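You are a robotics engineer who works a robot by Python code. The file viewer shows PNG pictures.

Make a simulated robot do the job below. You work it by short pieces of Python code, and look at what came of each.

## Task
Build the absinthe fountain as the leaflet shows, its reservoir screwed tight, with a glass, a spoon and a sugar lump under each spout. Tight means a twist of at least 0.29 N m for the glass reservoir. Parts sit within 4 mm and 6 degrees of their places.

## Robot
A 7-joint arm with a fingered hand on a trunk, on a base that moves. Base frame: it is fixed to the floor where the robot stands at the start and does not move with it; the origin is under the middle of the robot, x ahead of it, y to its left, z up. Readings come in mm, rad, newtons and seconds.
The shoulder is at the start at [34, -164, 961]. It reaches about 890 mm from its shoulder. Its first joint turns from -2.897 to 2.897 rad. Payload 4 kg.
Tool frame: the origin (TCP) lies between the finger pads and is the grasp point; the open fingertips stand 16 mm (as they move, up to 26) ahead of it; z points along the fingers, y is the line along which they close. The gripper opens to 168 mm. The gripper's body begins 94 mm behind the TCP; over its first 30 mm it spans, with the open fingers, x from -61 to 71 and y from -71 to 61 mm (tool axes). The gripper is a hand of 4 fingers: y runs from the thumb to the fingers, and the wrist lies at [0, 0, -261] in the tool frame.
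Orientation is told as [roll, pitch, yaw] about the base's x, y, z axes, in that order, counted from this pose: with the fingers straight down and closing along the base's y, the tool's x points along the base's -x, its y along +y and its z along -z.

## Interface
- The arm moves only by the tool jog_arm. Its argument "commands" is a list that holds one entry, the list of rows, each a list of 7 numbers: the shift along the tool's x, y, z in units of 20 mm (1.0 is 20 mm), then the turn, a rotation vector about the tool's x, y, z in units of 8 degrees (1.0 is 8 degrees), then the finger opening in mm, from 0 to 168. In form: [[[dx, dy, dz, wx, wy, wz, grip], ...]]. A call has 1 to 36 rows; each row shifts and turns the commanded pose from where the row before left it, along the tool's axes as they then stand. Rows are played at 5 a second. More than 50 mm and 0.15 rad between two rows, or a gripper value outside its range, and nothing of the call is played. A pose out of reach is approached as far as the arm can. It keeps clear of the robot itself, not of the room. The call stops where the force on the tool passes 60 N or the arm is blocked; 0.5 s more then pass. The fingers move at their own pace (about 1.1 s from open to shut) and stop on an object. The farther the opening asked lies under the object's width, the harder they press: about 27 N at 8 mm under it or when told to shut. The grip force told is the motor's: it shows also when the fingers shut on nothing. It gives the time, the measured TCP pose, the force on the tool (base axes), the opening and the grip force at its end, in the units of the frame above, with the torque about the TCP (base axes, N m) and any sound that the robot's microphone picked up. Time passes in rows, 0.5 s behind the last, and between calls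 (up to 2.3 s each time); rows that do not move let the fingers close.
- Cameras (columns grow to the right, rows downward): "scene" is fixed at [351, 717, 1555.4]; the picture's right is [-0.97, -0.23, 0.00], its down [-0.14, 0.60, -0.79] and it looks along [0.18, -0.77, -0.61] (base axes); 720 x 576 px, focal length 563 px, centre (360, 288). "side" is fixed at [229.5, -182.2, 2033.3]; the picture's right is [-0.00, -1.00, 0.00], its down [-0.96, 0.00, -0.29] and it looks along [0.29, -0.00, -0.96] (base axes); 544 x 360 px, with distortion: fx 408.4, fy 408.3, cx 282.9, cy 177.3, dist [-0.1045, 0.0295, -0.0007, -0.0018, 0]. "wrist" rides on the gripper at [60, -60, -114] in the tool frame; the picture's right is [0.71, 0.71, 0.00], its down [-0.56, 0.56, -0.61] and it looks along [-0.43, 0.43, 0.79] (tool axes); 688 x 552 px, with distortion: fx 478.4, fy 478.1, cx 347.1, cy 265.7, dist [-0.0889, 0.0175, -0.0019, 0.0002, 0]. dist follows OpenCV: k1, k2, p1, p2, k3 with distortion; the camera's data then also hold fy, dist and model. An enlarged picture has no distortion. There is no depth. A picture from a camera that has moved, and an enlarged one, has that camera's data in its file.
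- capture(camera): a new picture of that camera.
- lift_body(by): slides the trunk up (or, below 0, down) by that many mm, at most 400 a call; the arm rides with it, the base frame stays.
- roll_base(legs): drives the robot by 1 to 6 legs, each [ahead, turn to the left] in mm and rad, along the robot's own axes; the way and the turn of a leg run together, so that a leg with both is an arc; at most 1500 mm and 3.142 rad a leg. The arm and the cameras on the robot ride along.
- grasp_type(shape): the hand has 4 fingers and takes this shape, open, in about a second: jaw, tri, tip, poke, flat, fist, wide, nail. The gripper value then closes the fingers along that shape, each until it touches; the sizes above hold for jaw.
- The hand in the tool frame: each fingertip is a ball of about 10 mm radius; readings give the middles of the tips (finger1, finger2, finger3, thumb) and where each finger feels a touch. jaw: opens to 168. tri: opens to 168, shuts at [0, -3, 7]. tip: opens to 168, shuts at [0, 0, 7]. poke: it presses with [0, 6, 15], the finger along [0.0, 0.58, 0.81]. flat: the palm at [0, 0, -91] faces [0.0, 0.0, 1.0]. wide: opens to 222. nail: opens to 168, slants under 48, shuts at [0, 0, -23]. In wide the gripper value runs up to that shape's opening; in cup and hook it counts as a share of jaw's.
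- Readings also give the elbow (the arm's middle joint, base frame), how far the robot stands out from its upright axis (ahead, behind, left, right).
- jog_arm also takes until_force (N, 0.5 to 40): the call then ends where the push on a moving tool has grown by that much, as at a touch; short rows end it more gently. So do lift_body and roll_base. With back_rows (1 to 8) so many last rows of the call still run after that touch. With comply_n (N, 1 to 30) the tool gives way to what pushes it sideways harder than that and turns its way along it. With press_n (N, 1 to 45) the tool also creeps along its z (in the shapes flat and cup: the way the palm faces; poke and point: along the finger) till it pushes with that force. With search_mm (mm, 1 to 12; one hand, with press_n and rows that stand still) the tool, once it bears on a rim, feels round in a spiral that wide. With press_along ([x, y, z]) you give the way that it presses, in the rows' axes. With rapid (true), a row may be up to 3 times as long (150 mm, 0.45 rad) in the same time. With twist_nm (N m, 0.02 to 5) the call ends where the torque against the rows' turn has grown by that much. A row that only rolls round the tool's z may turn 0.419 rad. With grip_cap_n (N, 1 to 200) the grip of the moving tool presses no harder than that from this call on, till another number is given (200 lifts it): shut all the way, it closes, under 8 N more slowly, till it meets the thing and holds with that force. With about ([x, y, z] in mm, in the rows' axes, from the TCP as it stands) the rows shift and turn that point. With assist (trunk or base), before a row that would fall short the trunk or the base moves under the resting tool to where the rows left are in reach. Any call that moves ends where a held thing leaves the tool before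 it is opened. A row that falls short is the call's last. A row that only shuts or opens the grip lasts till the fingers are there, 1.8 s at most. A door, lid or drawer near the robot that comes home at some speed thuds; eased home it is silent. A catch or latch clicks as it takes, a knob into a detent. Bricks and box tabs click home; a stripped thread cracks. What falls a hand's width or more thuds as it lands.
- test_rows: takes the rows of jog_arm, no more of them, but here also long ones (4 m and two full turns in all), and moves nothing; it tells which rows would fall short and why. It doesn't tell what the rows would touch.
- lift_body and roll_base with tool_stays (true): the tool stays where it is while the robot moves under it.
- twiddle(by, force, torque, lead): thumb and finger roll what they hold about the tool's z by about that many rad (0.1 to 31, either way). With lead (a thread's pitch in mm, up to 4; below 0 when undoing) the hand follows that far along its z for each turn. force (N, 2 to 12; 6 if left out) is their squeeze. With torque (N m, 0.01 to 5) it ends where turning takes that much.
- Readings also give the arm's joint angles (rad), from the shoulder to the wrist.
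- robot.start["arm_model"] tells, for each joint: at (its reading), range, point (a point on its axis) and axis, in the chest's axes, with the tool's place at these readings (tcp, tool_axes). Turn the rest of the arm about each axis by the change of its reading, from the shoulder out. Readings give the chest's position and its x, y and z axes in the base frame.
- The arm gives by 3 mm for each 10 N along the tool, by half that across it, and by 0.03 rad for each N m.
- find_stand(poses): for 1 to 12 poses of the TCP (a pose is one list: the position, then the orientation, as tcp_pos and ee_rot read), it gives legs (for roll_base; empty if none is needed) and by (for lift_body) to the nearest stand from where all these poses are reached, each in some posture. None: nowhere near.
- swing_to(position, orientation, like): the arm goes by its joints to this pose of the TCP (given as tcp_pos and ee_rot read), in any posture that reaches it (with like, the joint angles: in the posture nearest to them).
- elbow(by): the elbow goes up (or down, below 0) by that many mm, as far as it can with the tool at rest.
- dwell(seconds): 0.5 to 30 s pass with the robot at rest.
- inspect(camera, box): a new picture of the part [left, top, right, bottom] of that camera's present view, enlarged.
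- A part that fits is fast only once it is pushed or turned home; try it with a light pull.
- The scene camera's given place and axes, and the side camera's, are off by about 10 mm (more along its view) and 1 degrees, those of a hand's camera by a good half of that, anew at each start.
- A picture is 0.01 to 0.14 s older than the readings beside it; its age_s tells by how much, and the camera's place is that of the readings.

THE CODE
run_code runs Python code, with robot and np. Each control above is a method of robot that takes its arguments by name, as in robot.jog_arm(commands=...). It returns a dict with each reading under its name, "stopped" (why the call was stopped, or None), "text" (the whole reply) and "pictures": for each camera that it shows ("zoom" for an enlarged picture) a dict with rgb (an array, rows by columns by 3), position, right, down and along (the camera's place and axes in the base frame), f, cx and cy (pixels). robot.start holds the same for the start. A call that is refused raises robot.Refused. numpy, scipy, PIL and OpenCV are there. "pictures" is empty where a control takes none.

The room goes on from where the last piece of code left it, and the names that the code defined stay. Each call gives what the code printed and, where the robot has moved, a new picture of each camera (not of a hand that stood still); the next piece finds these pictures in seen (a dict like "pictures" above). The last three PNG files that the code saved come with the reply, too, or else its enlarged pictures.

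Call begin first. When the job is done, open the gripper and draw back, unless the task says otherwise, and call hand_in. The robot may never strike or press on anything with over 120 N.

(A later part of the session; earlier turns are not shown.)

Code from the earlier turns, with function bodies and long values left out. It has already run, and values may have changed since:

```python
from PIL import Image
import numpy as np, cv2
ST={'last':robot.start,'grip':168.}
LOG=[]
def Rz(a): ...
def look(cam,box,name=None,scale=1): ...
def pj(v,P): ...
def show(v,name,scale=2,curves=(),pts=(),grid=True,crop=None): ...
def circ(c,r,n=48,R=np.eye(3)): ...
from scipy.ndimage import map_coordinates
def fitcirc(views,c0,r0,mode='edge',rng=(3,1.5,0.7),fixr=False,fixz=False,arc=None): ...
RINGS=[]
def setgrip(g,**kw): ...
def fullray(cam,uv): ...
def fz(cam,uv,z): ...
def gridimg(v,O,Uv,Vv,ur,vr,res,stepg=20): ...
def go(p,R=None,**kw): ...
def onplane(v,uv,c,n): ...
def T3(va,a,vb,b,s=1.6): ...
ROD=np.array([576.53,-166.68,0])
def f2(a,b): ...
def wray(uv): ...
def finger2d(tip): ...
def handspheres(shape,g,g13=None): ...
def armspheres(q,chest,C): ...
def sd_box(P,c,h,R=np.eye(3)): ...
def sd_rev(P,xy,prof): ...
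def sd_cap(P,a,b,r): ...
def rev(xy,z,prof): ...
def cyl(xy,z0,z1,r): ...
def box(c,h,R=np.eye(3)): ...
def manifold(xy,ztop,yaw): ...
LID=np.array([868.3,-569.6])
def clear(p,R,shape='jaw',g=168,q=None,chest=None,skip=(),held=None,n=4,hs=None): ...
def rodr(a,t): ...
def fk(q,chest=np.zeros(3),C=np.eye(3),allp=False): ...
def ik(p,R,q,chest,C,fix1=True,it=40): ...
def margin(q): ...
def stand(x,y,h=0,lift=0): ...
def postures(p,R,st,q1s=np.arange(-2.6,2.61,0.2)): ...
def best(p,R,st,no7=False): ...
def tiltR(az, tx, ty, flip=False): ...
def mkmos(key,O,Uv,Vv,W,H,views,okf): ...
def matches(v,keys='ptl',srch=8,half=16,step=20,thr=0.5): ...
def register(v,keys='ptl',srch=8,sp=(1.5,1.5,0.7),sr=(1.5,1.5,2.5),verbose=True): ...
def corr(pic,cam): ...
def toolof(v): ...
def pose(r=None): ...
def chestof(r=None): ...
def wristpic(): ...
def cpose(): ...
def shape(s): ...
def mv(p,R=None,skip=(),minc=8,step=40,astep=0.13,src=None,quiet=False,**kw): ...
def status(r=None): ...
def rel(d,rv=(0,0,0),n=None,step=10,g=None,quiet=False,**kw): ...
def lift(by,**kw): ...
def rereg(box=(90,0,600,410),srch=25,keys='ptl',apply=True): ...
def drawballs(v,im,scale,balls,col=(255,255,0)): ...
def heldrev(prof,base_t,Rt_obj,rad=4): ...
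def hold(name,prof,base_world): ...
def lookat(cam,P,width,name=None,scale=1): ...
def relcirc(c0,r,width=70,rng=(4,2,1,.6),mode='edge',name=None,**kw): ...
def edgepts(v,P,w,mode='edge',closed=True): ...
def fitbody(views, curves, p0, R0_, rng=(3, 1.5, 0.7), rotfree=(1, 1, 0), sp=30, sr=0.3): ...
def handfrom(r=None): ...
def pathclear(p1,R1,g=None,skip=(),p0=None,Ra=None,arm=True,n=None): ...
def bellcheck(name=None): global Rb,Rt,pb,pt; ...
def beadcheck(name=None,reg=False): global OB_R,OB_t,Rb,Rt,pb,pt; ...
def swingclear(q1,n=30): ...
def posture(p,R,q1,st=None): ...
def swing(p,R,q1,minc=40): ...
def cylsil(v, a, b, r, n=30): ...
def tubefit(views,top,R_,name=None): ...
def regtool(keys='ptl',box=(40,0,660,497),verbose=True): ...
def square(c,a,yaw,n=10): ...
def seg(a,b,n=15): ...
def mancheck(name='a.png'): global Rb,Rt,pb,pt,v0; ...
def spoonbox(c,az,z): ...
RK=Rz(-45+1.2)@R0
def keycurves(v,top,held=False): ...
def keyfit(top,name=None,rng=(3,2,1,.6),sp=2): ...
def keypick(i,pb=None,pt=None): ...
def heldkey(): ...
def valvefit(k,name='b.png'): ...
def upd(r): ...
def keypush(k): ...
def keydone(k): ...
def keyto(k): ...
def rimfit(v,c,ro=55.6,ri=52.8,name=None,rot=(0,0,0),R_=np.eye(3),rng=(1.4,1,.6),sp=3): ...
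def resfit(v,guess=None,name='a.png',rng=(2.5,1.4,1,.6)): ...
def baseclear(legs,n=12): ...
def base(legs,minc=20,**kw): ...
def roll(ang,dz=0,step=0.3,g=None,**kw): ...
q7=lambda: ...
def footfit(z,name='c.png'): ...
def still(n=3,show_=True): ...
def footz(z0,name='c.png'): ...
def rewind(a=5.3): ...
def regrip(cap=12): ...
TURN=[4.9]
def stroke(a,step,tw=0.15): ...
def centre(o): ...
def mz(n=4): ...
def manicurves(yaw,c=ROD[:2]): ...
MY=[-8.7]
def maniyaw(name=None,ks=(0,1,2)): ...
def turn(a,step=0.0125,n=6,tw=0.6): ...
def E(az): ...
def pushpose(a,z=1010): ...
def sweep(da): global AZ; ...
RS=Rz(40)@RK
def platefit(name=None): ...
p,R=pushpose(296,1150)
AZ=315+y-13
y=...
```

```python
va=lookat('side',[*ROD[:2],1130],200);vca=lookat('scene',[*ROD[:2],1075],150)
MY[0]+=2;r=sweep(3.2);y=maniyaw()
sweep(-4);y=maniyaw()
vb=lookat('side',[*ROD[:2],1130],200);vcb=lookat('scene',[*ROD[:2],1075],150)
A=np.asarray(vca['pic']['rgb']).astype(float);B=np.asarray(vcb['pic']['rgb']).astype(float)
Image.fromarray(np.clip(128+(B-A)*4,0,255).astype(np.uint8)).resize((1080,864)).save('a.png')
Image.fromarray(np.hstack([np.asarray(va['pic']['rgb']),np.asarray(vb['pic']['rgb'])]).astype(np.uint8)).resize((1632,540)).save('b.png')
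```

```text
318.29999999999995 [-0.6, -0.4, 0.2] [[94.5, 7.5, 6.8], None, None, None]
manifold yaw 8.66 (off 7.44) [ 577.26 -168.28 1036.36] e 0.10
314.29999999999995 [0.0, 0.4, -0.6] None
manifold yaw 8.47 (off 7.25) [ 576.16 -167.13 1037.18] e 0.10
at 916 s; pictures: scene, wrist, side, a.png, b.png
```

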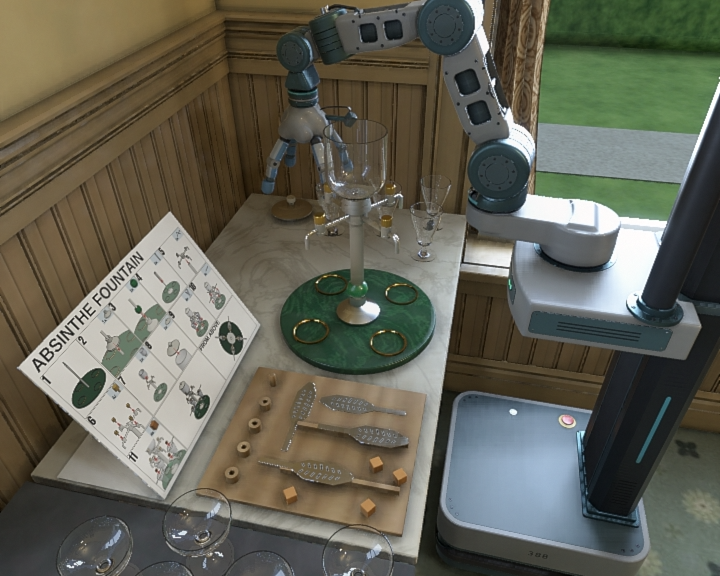

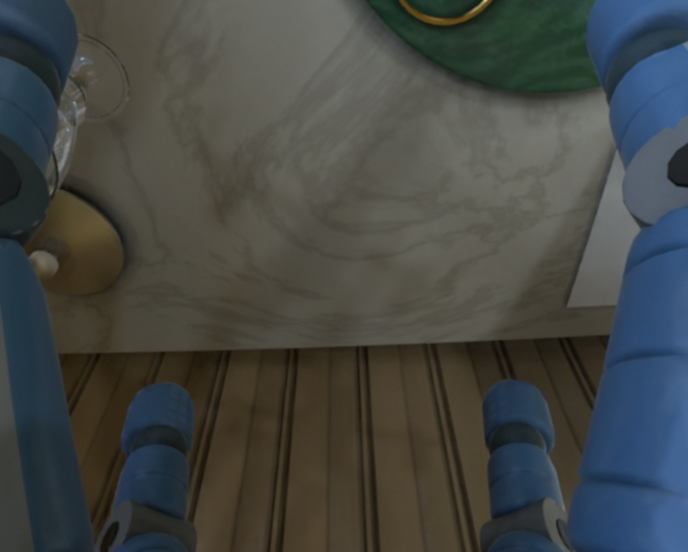

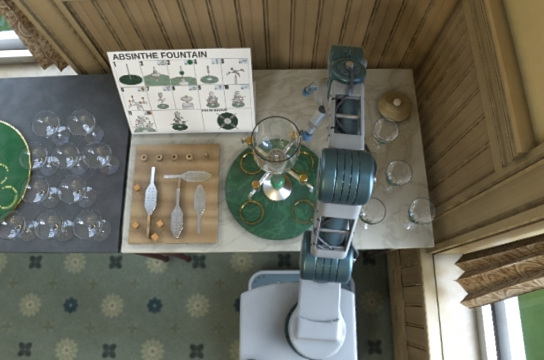

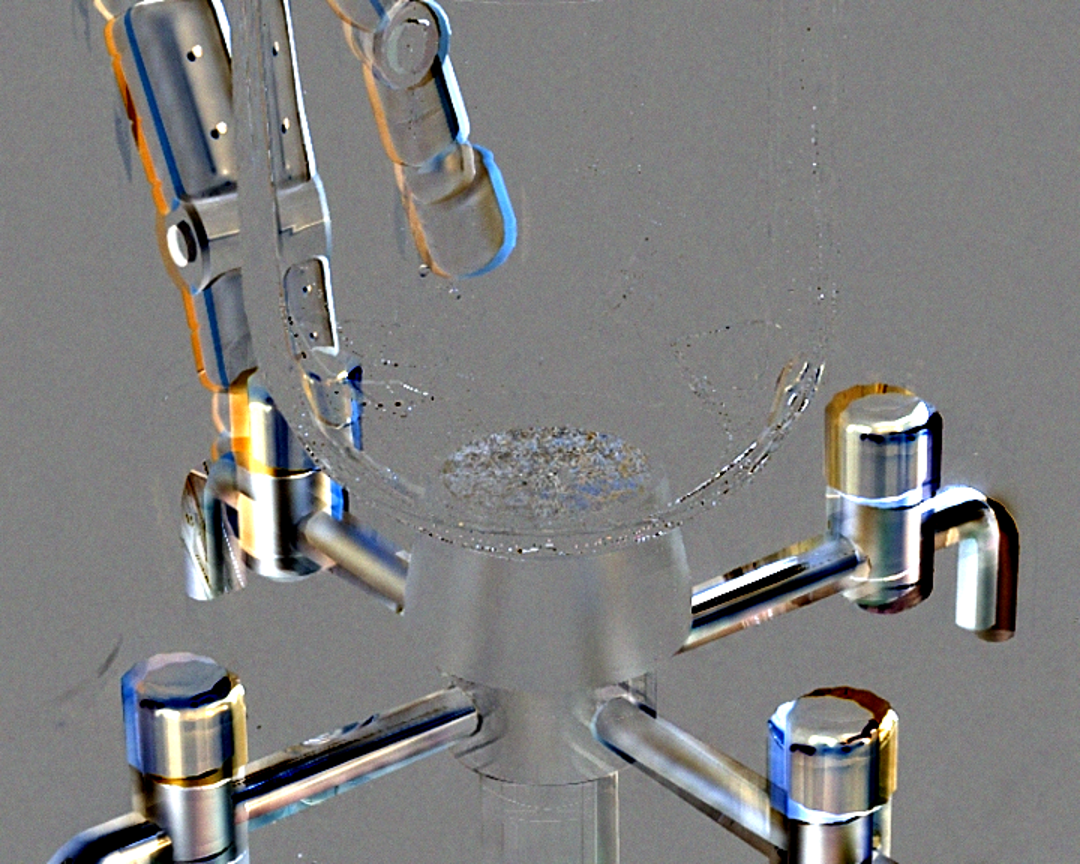

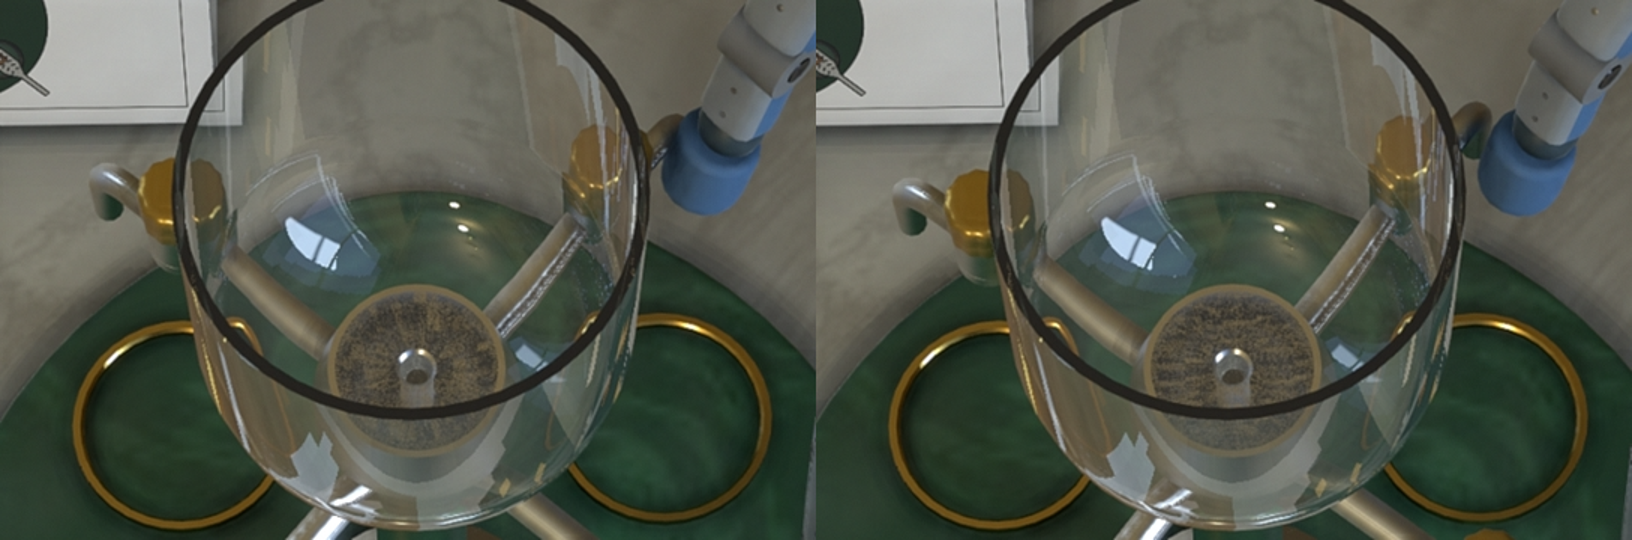

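```python
def outpose(a,dr,z=1010):
    p,R=pushpose(a,z);return p+E(a)*dr,R
print(pathclear(*outpose(335,0),skip=('manifold',)))
mv(*outpose(AZ,28),skip=('manifold',),step=10,quiet=True)
mv(*outpose(335,28),skip=('manifold',),step=15,quiet=True)
AZ=335;mv(*pushpose(AZ),skip=('manifold',),step=10,until_force=2)
r=sweep(-4.5);y=maniyaw()
for i in range(3):
    da=max(-2.2,4.9-y)
    if da>-0.4: break
    MY[0]+=da*0.6;r=sweep(da);y=maniyaw('c.png')
    if r['stopped']: break
sweep(4);maniyaw('c.png')
```

```text
[(14.1, 'vkey3', 'f1d', 0.29), (64.1, 'res', 'f1p', 0.43), (89.8, 'tube', 'f1t', 0.43), (96.8, 'rod', 'f1t', 0.43)]
t 920.5 p [ 766.  -253.9 1010.1] z [ 0.  0. -1.] F [-0.4, 0.8, -0.6] M [-0.01, 0.0, -0.04] w 167.3 gf 0.0 q [ 0.05 -0.09  0.49  1.38 -0.01  1.27 -1.09] 
   clr [(28.4, 'vkey3', 'f1d', 1.0), (66.9, 'res', 'f1p', 1.0)]
330.5 [0.1, -0.2, -0.2] None
manifold yaw 8.47 (off 7.25) [ 576.19 -167.25 1037.07] e 0.13
328.3 [0.8, 1.7, 0.0] [[93.6, -7.6, 5.8], None, None, None]
manifold yaw 7.43 (off 6.21) [ 576.23 -166.49 1037.54] e 0.17
326.1 [0.9, 0.5, -0.6] [[93.8, -8.7, 6.6], None, None, None]
manifold yaw 5.27 (off 4.05) [ 576.25 -167.61 1036.85] e 0.14
330.1 [0.7, 0.1, -0.2] None
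manifold yaw 1.82 (off 0.60) [ 576.44 -167.62 1037.08] e 0.11
at 927 s; pictures: scene, wrist, side, c.png
```

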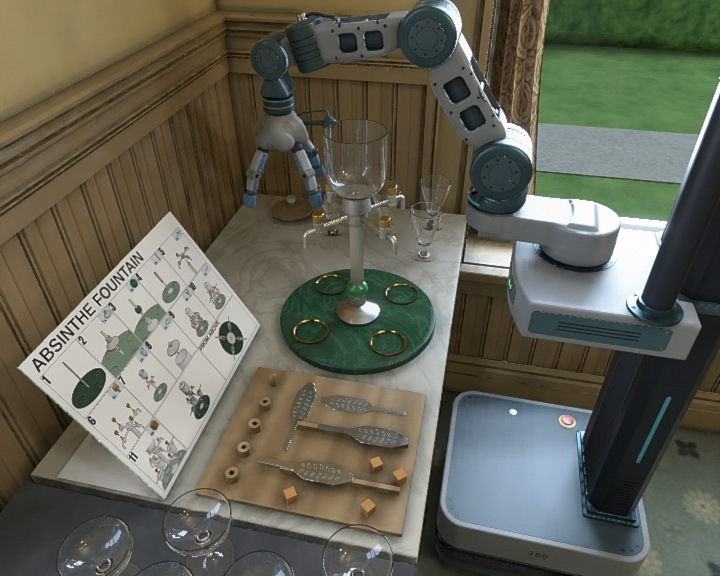

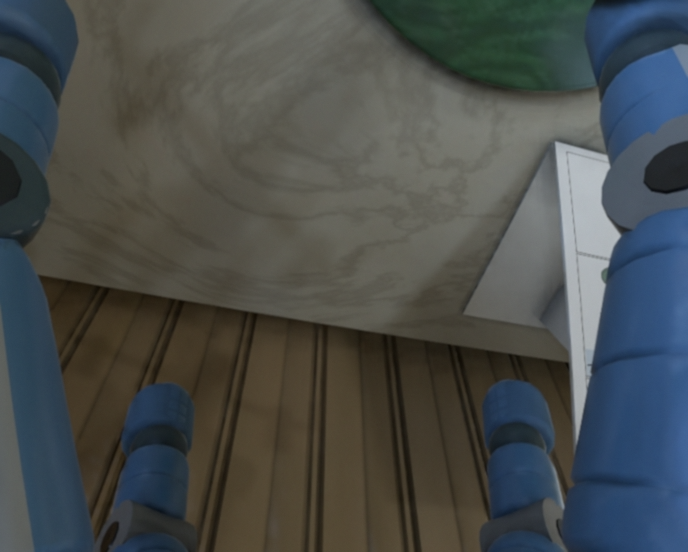

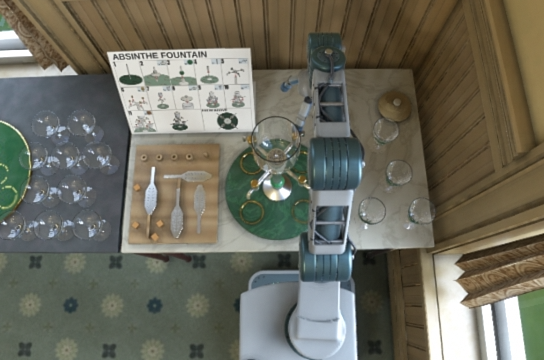

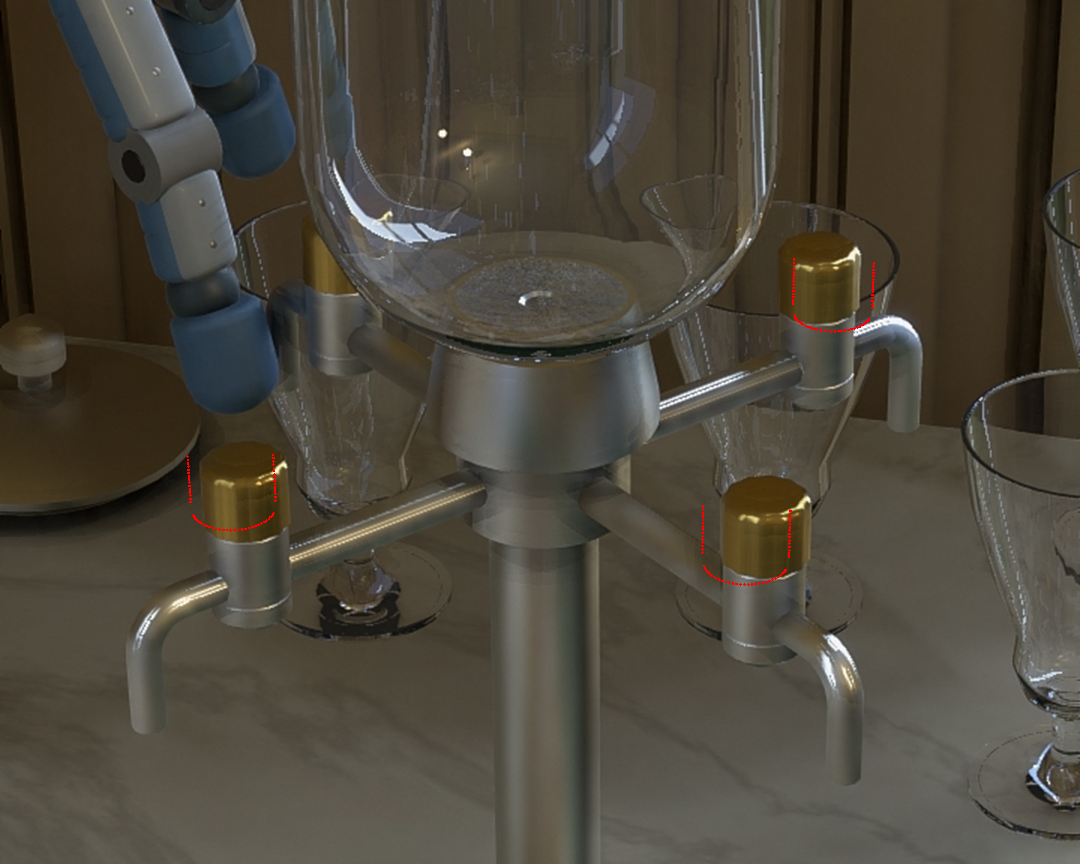

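```python
def maniyaw(name=None,ks=(0,1,2)):
    vc=lookat('scene',[*ROD[:2],1030],260);I=np.asarray(vc['pic']['rgb']).astype(float)
    gold=cv2.GaussianBlur(((I[...,0]-I[...,2])/(I[...,0]+I[...,2]+10)>0.45).astype(np.float32),(0,0),1)
    def score(y):
        P=np.concatenate([circ(np.array([*ROD[:2],z])+85*E(y+45+90*k),9,24) for k in ks for z in(1040,1045,1050)]);u=pj(vc,P)
        return map_coordinates(gold,[u[:,1],u[:,0]],order=1).mean()
    ys=np.arange(-13,15,.25);MY[0]=ys[np.argmax([score(y) for y in ys])];y0=MY[0];C=[]
    for k in ks:
        P=85*E(45+90*k)
        w=Rz(-MY[0])@(vc['p']-np.array([*ROD[:2],0])-Rz(MY[0])@P);a0=np.arctan2(w[1],w[0]);t=np.linspace(-1.3,1.3,30)+a0
        C.append((P+np.c_[9.6*np.cos(t),9.6*np.sin(t),0*t],'edge',False))
        for s in(1,-1):
            e=9.8*np.array([np.cos(a0+s*1.57),np.sin(a0+s*1.57),0]);C.append((seg(P+e+[0,0,2],P+e+[0,0,14]),'edge',False))
    pb,Rb,e=fitbody([vc],C,[*ROD[:2],1037.2],Rz(MY[0]),rng=(1.5,.8,.5),rotfree=(0,0,1),sp=1)
    y=np.degrees(np.arctan2(Rb[1,0],Rb[0,0]));MY[0]=y
    if name: show(vc,name,1.5,[pb+c[0]@Rb.T for c in C])
    print('manifold yaw %.2f (off %.2f; colour %.2f)'%(y,y-1.22,y0),pb,'e %.2f'%e);return y
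maniyaw()
p,R=pose()
mv(p+E(330)*20+[0,0,70],skip=('manifold',),step=15,minc=5,quiet=True)
setgrip(134)
mv([700,-335,1150],RK,quiet=True);mv([660,-360,1185],RK,quiet=True);mv([590,-345,1225],RK,quiet=True)
mv([577,-166.6,1232],RS,quiet=True)
lift(-25)
vr=look('wrist',[100,0,588,392])
o=resfit(vr,(np.array([577,-166.5,1185.2]),np.eye(3)),rng=(3,2,1.2,.6));pb,Rb,pt,Rt=o
assert np.linalg.norm((pb-pt)[:2])<5
rel([pb[0]-pt[0],pb[1]-pt[1],-5],n=1,quiet=True)
rel([0,0,-48],step=8,until_force=3,quiet=True);lift(-11);status()
o=resfit(look('wrist',[0,0,688,552]),name=None);centre(o)
m0=mz(6);print('free',m0.mean());regrip(15)
TURN[0]=25.54
turn(0.1,step=0.025,n=1);turn(0.1,step=0.025,n=1);maniyaw('c.png')
```

```text
manifold yaw 5.62 (off 4.40; colour 6.00) [ 576.07 -166.6  1037.47] e 0.15
lift [-562.0, 28.0] None
rim world [ 576.28 -166.3  1186.13] axis [   0.17    2.66 1000.  ] | tool: rim [ 0.3  -1.62 20.85] foot [  0.85  -1.92 170.25] e 0.07
lift [-551.0, 39.0] None
t 939.4 p [ 577.28 -165.03 1142.6 ] z [ 0. -0. -1.] F [0.4, -1.3, 0.0] M [0.01, -0.02, -0.01] w 133.9 gf 0.1 q [-0.13 -0.16 -0.2   1.65 -0.01  1.69 -1.21] 
rim world [ 577.02 -165.15 1186.13] axis [   1.13    0.9  1000.  ] | tool: rim [ -0.02   0.58 -43.04] foot [  0.65   0.23 106.36] e 0.08
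centre [-0.38  0.48 -0.  ]
free 0.0033333333333333335
t 946.4 p [ 576.88 -165.43 1142.8 ] z [ 0.  0. -1.] F [0.09, -0.8, -0.26] M [0.08, 0.0, -0.06] w 104.5 gf 14.9 q [-0.13 -0.16 -0.2   1.65  0.01  1.68 -1.21] 
    touch : [[54.8, -0.6, 7.4], [1.4, 54.8, 6.6], [-54.9, 0.4, 6.3], [-0.9, -55.4, 6.0]]
25.64 Mz 0.030 (first 0.07 last 0.03)  manifold yaw 3.70 (off 2.48; colour 3.75) [ 576.08 -166.1  1037.71] e 0.16
25.74 Mz 0.060 (first 0.05 last 0.06)  manifold yaw 3.54 (off 2.32; colour 3.75) [ 575.87 -165.37 1038.14] e 0.15
manifold yaw 3.54 (off 2.32; colour 3.75) [ 575.84 -165.33 1038.16] e 0.15
at 950 s; pictures: scene, wrist, side, a.png, c.png
```

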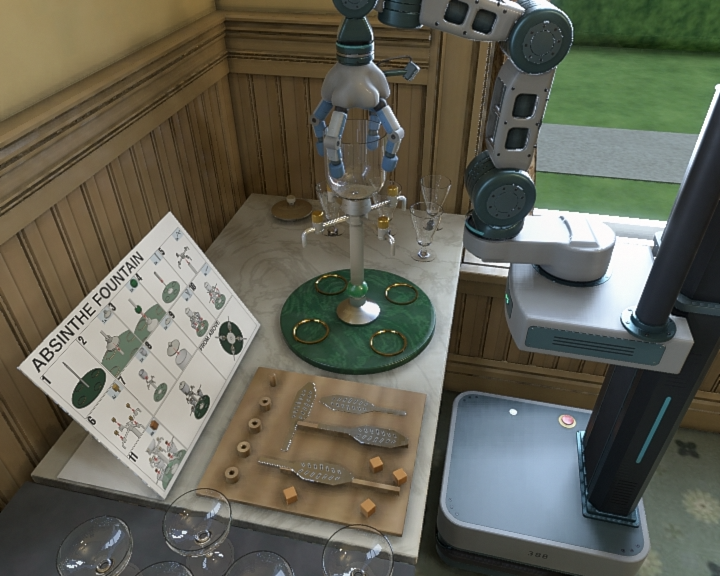

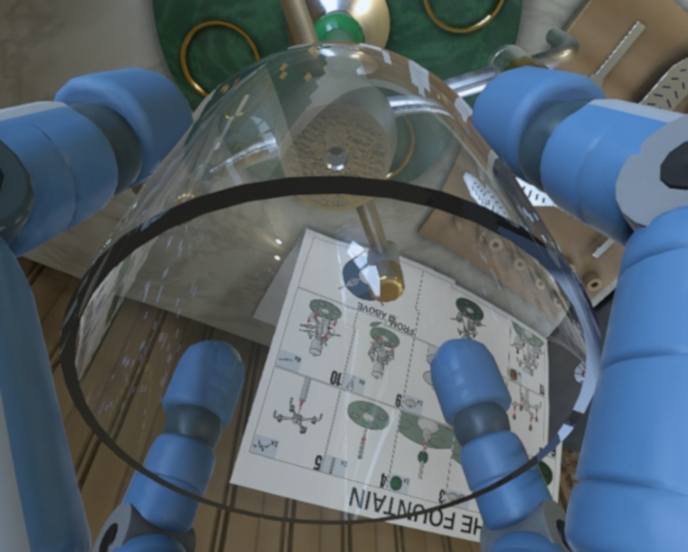

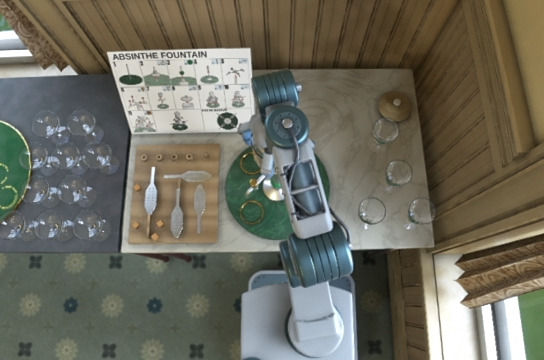

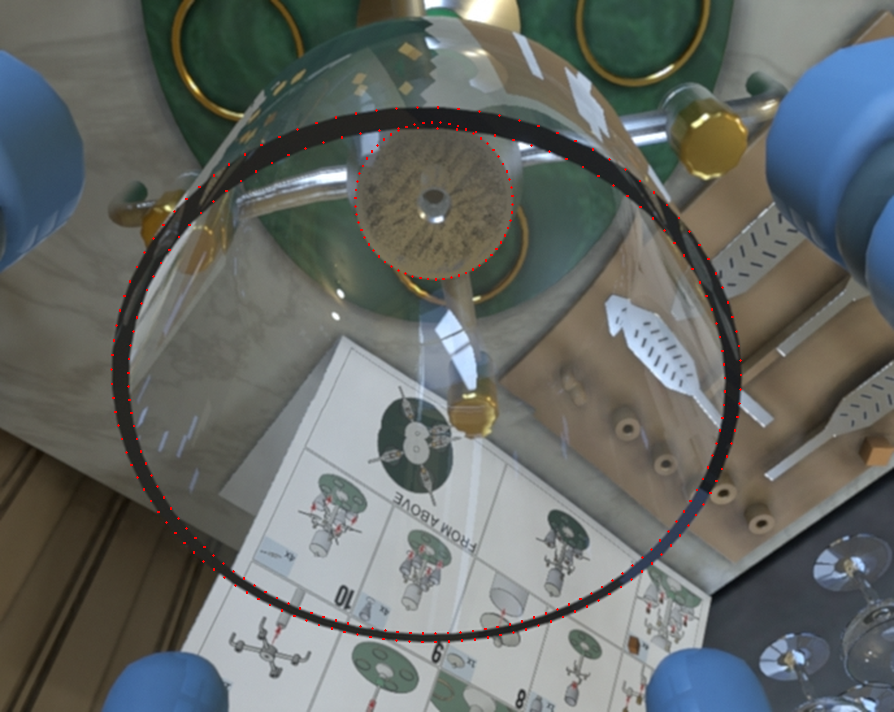

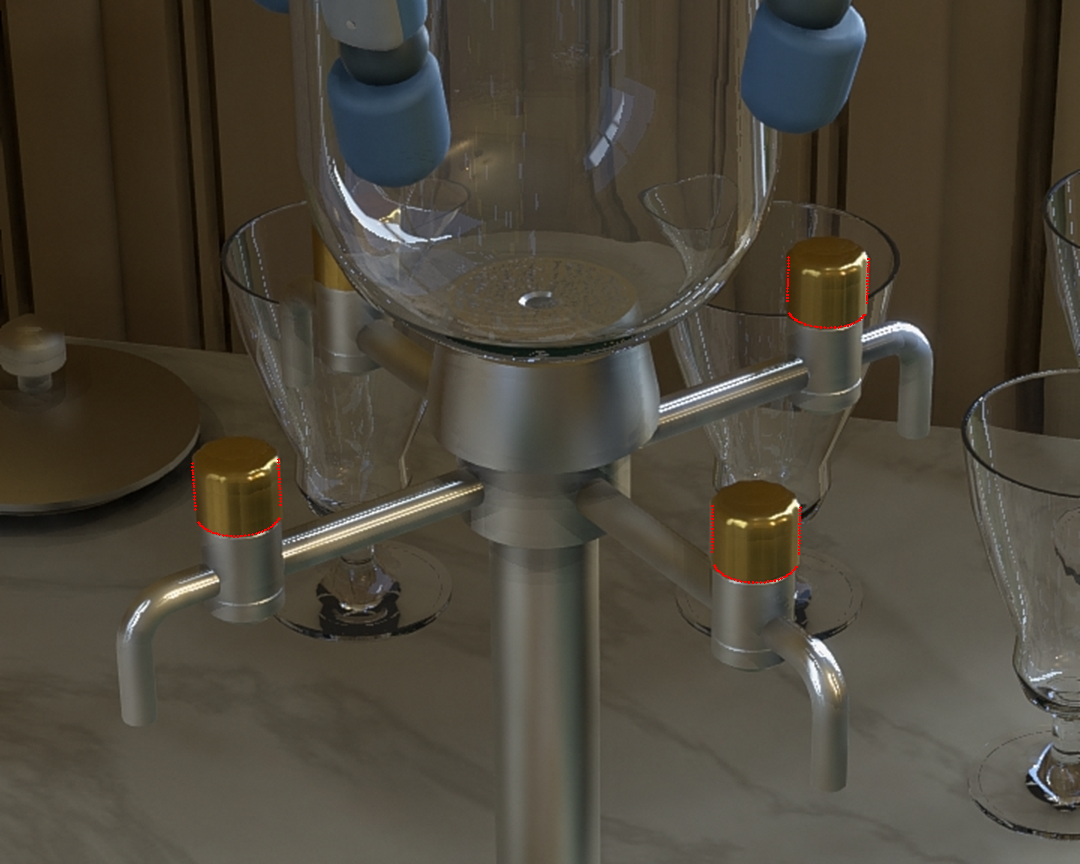

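```python
m,y=turn(0.8,step=0.05,n=2,tw=0.35)
for i in range(4):
    if m>0.37: break
    m,y=turn(0.25,step=0.04,n=3,tw=0.2)
status();maniyaw('c.png');print(LOG[-2:])
```

```text
26.54 Mz 0.225 (first 0.24 last 0.22)  manifold yaw 2.22 (off 1.00; colour 2.00) [ 576.54 -166.68 1037.17] e 0.10
26.79 Mz 0.307 (first 0.32 last 0.29)  manifold yaw 1.38 (off 0.16; colour 1.25) [ 576.46 -166.34 1037.4 ] e 0.12
27.04 Mz 0.367 (first 0.33 last 0.34)  manifold yaw -0.13 (off -1.35; colour -0.25) [ 576.79 -167.3  1036.77] e 0.09
stopped in row 7: the torque grew by the amount asked; the commanded pose is now the measured one
27.29 Mz 0.323 (first 0.36 last 0.31)  manifold yaw -1.87 (off -3.09; colour -2.00) [ 576.84 -167.48 1036.66] e 0.11
stopped in row 3: the torque grew by the amount asked; the commanded pose is now the measured one
27.54 Mz 0.103 (first 0.09 last 0.10)  manifold yaw -1.77 (off -2.99; colour -2.00) [ 576.8  -167.33 1036.77] e 0.11
t 968.8 p [ 579.18 -165.13 1141.9 ] z [-0. -0. -1.] F [0.92, -0.2, 0.32] M [0.0, 0.04, 0.1] w 103.4 gf 14.9 q [-0.39  0.27 -0.18  1.64 -0.02  1.69  0.39] 
    touch : [[55.1, -0.5, 7.2], [1.3, 55.5, 5.4], [-55.5, 0.7, 7.9], [-1.5, -54.7, 6.1]]
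manifold yaw -1.77 (off -2.99; colour -1.75) [ 576.75 -167.17 1036.88] e 0.10
[(426.8, 'snap'), (457.8, 'snap')]
at 969 s; pictures: scene, wrist, side, c.png
```

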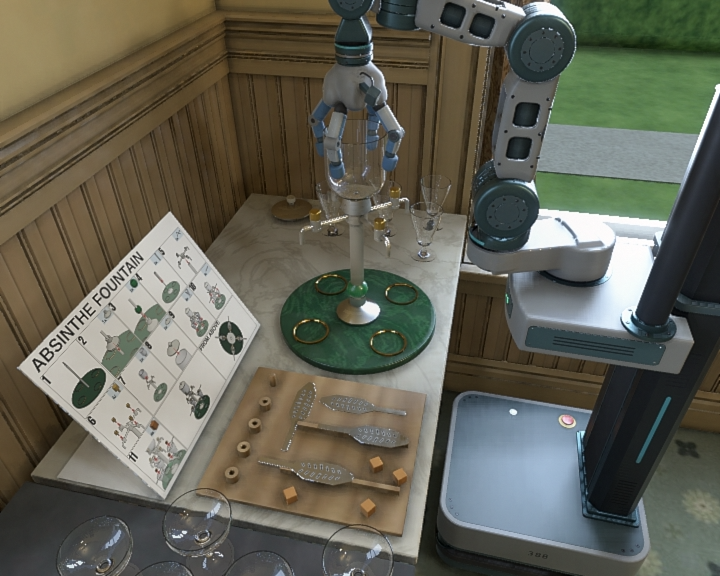

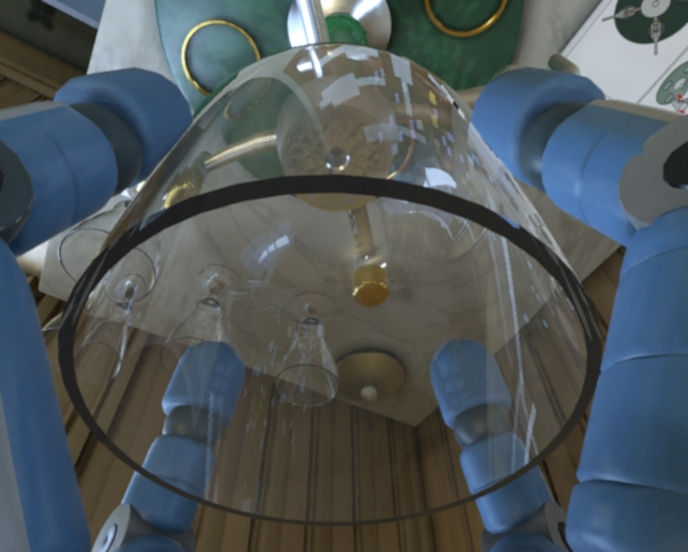

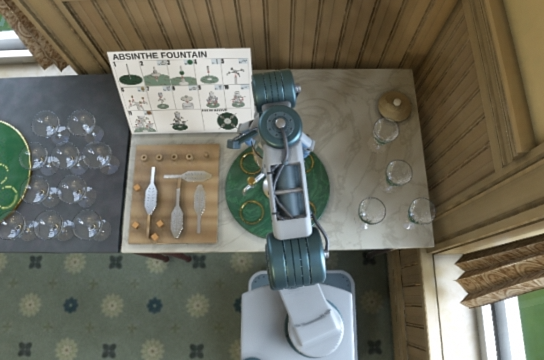

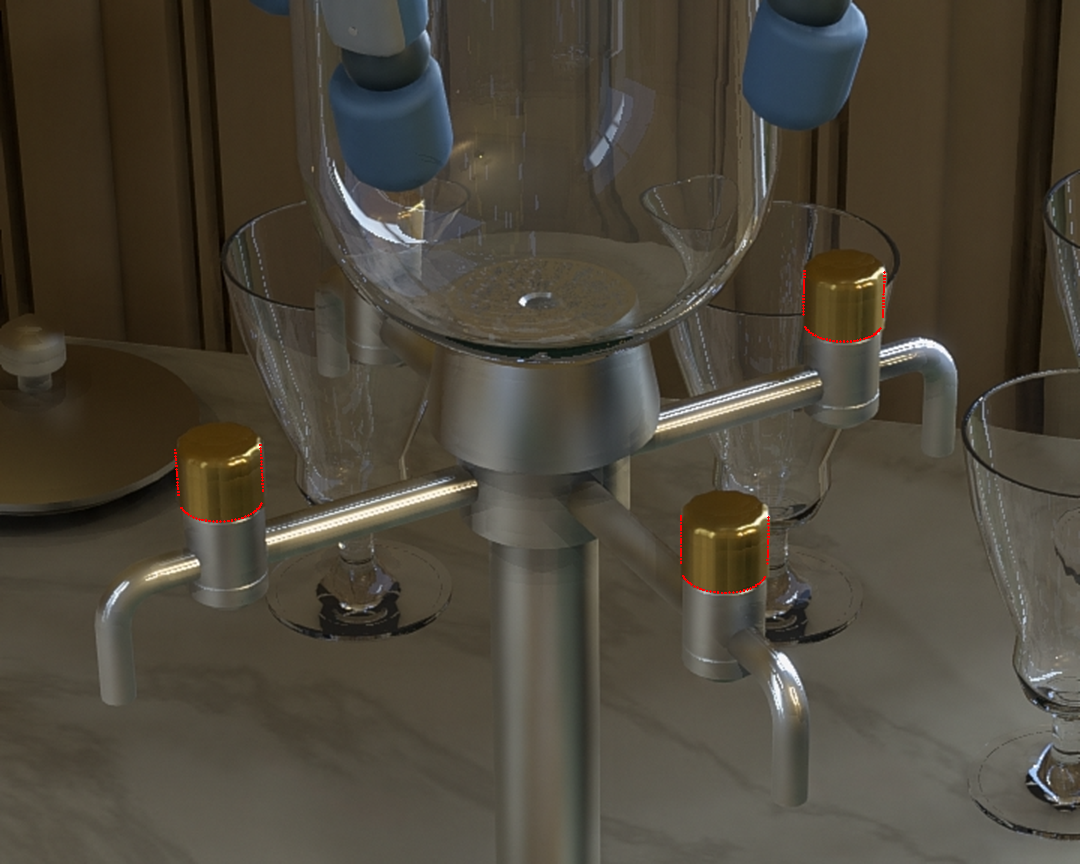

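```python
TURN[0]=27.28
qs=lambda:(lambda q:q[0]+q[1]+q[4]+q[6])(ST['last']['joint angles'])
s0=qs()
for i in range(9):
    m,y=turn(-0.012,step=0.004,n=3,tw=0.6);print('   rot %.3f'%(qs()-s0))
    if y>0.6: break
maniyaw('c.png');print(LOG[-1:])
```

```text
27.27 Mz -0.067 (first -0.03 last -0.05)  manifold yaw -1.55 (off -2.77; colour -1.50) [ 576.75 -167.07 1036.91] e 0.11
   rot -0.006
27.26 Mz -0.193 (first -0.17 last -0.21)  manifold yaw -1.22 (off -2.44; colour -1.25) [ 576.8  -167.33 1036.74] e 0.10
   rot -0.012
27.24 Mz -0.257 (first -0.24 last -0.24)  manifold yaw -0.83 (off -2.05; colour -0.75) [ 576.89 -167.56 1036.62] e 0.10
   rot -0.022
27.23 Mz -0.377 (first -0.36 last -0.33)  manifold yaw -0.19 (off -1.41; colour -0.25) [ 576.68 -166.95 1036.97] e 0.11
   rot -0.033
27.22 Mz -0.367 (first -0.41 last -0.35)  manifold yaw 0.35 (off -0.87; colour 0.25) [ 576.53 -166.49 1037.3 ] e 0.11
   rot -0.044
27.21 Mz -0.367 (first -0.41 last -0.39)  manifold yaw 0.87 (off -0.35; colour 1.00) [ 576.58 -166.69 1037.17] e 0.10
   rot -0.053
manifold yaw 0.87 (off -0.35; colour 1.00) [ 576.57 -166.66 1037.18] e 0.09
[(457.8, 'snap')]
at 985 s; pictures: scene, wrist, side, c.png
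```

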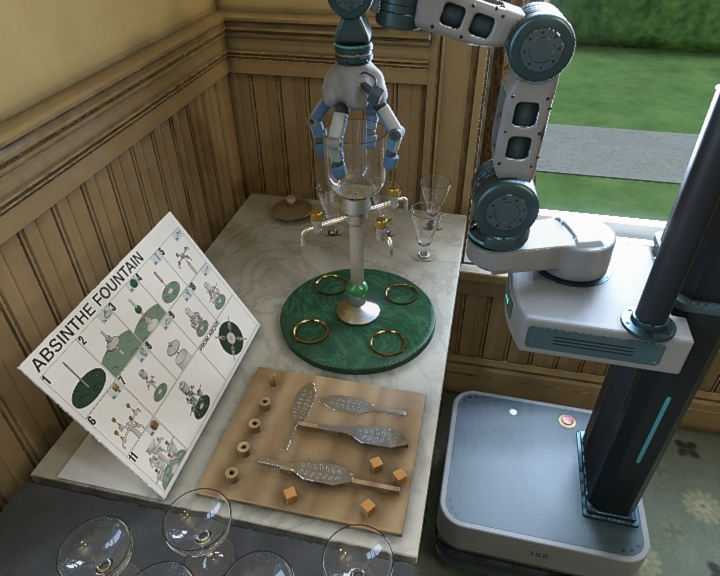

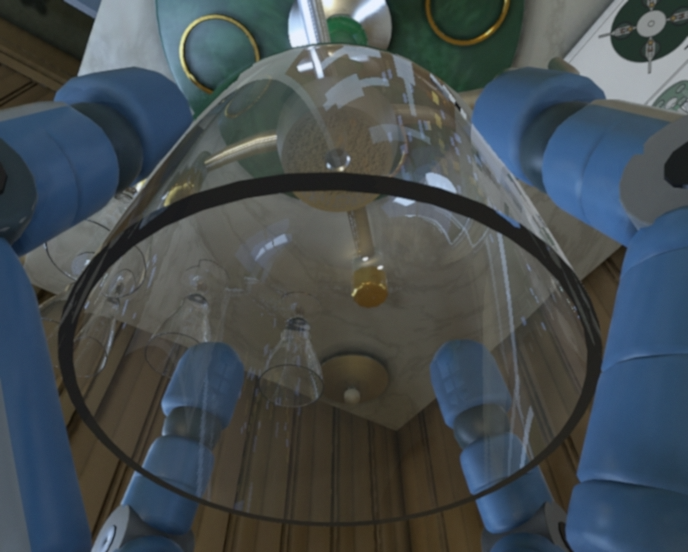

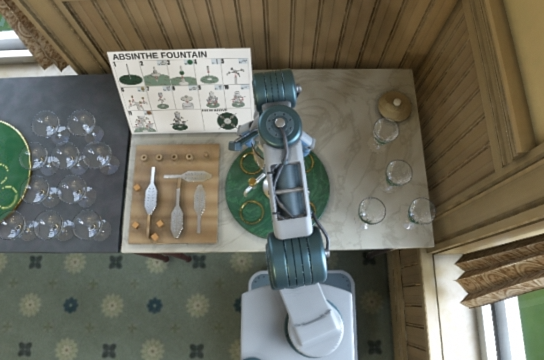

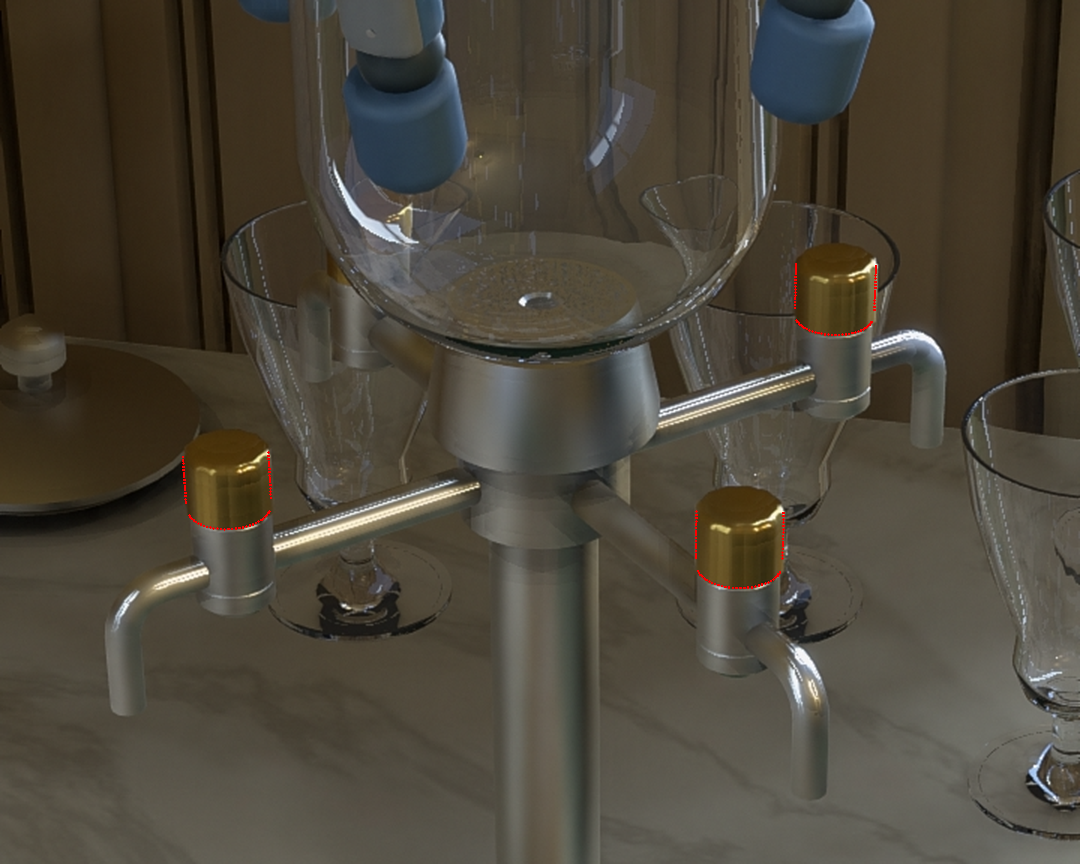

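```python
for i in range(2): m,y=turn(-0.012,step=0.004,n=2,tw=0.6)
r=roll(0.026,step=0.013);print(r['moment'],qs()-s0)
r=roll(0.06,step=0.02,twist_nm=0.5);print(r['moment'],r['stopped'],qs()-s0)
m=mz(1);print(m)
setgrip(112);setgrip(134);maniyaw('c.png');footz(1035.2,None);status();print(LOG[-1:])
```

```text
27.20 Mz -0.480 (first -0.49 last -0.46)  manifold yaw 1.54 (off 0.32; colour 1.50) [ 576.67 -166.84 1037.03] e 0.12
27.18 Mz -0.440 (first -0.45 last -0.44)  manifold yaw 1.98 (off 0.76; colour 2.00) [ 576.61 -166.76 1037.07] e 0.11
[-0.01, 0.05, -0.07] -0.06600000000000003
[-0.03, -0.01, 0.32] stopped in row 3: the torque grew by the amount asked; the commanded pose is now the measured one -0.03300000000000006
[0.32]
manifold yaw 0.94 (off -0.28; colour 1.00) [ 576.66 -166.85 1037.1 ] e 0.10
foot [ 576.35 -166.68 1035.47] e 0.04
t 993.7 p [ 579.38 -164.83 1141.7 ] z [-0. -0. -1.] F [-0.02, -0.03, -0.05] M [-0.02, -0.02, 0.0] w 132.9 gf 0.1 q [-0.39  0.26 -0.18  1.64 -0.01  1.69  0.36] 
[(457.8, 'snap')]
at 994 s; pictures: scene, wrist, side, c.png
```

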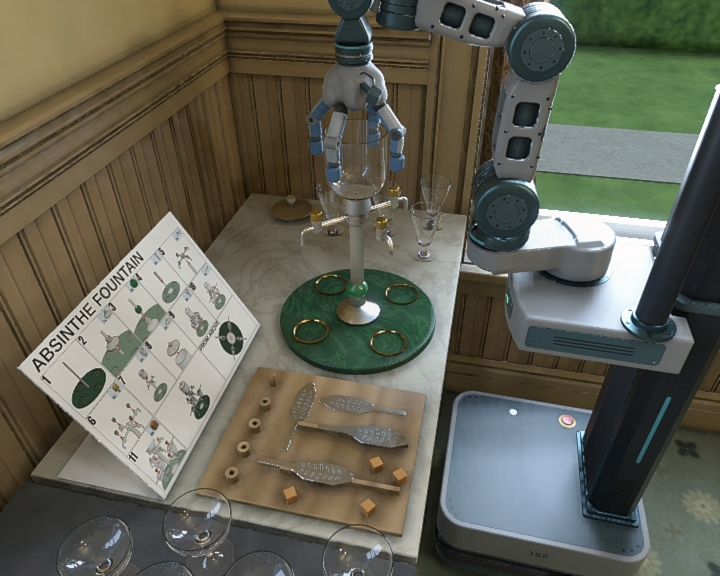

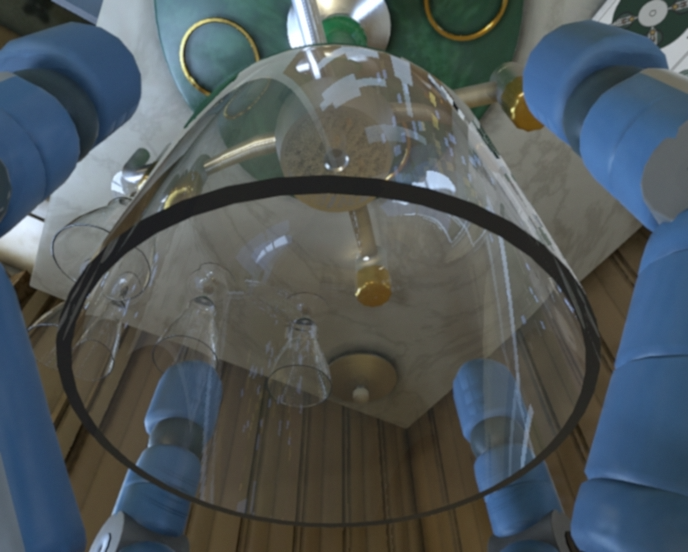

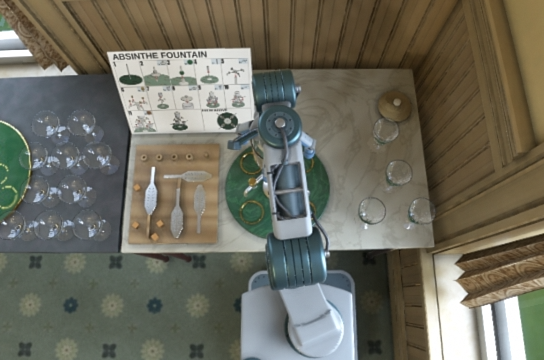

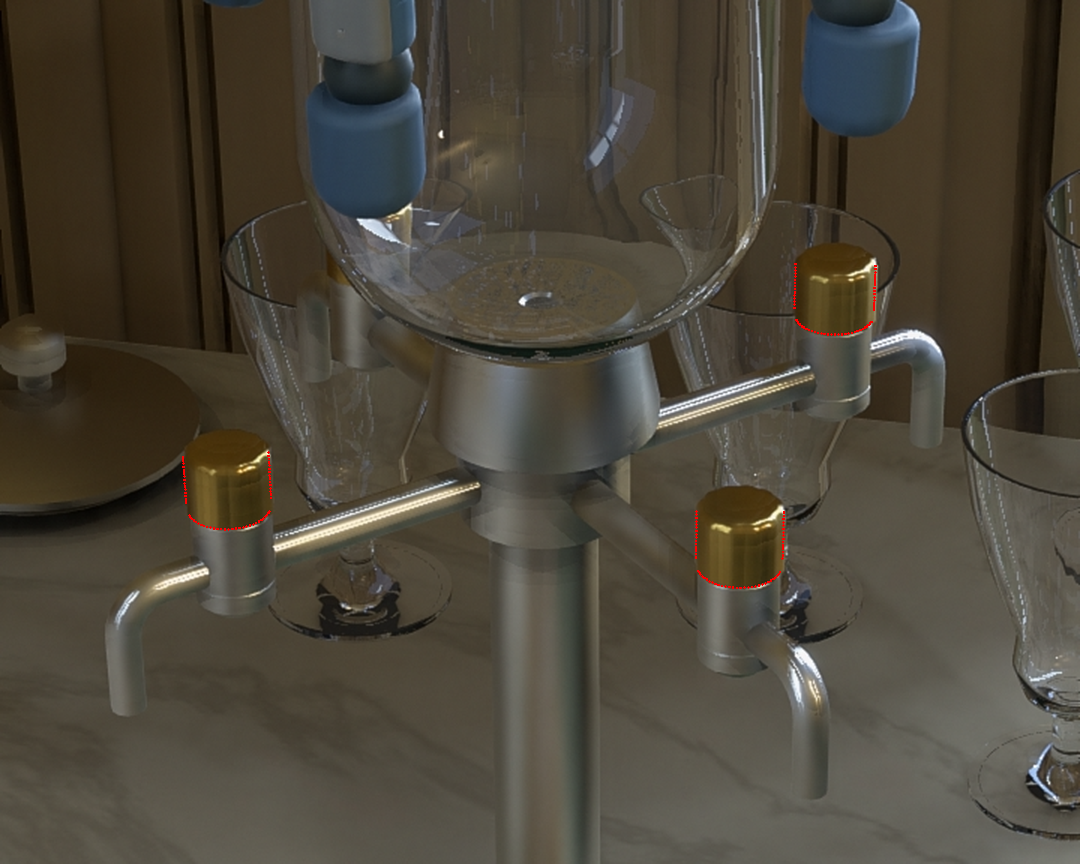

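```python
rel([0,0,60],step=10,until_force=4,quiet=True);lift(36)
mv([590,-345,1225],RK,quiet=True)
mv([660,-400,1170],RK,quiet=True);mv([680,-420,1060],RK)
setgrip(60)
for bx,by in ((150,-267),(175,-267),(175,-300)):
    st=stand(bx,by,0,63)
    for rz in (0,-30,-60):
        R=Rz(rz)@RK
        q,m=best(np.array([*LID,810]),R,st);print(bx,by,rz,q,m,None if q is None else clear(np.array([*LID,810]),R,g=50,q=q,chest=st,skip=('lid',),n=3))
vl=lookat('scene',[*LID,785],150,'a.png',1.3)
```

```text
lift [-589.0, 1.0] None
t 1002.2 p [ 678.83 -420.71 1060.4 ] z [-0.  0. -1.] F [0.3, -0.3, 0.2] M [-0.01, -0.01, -0.03] w 133.0 gf 0.1 q [ 0.27  0.04  0.21  1.59 -0.    1.33 -1.1 ] 
   clr [(114.2, 'res', 'f1d', 0.1), (117.0, 'manifold', 'f1t', 1.0)]
150 -267 0 None -1 None
150 -267 -30 None -1 None
150 -267 -60 None -1 None
175 -267 0 [ 0.4   0.06  1.24  0.75 -0.    1.15 -1.27] 0.71 [(31.0, 'table', 'f1t'), (37.7, 'glass0', 'cam'), (48.4, 'rightwall', 'f3p')]
175 -267 -30 [ 0.4   0.06  1.24  0.75 -0.    1.15 -0.74] 0.71 [(25.5, 'glass0', 'cam'), (31.0, 'table', 'f1t'), (31.5, 'rightwall', 'f3p')]
175 -267 -60 [ 0.4   0.06  1.24  0.75 -0.    1.15 -0.22] 0.71 [(31.0, 'table', 'f1t'), (31.5, 'rightwall', 'f3p'), (43.8, 'glass0', 'cam')]
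175 -300 0 [ 0.4   0.    1.15  0.92 -0.    1.07 -1.21] 0.89 [(31.0, 'table', 'f1t'), (37.7, 'glass0', 'cam'), (48.4, 'rightwall', 'f3p')]
175 -300 -30 [ 0.4   0.    1.15  0.92 -0.    1.07 -0.69] 0.89 [(25.5, 'glass0', 'cam'), (31.0, 'table', 'f1t'), (31.5, 'rightwall', 'f3p')]
175 -300 -60 [ 0.4   0.    1.15  0.92 -0.    1.07 -0.16] 0.89 [(31.0, 'table', 'f1t'), (31.5, 'rightwall', 'f3p'), (43.8, 'glass0', 'cam')]
at 1004 s; pictures: scene, wrist, side, a.png
```

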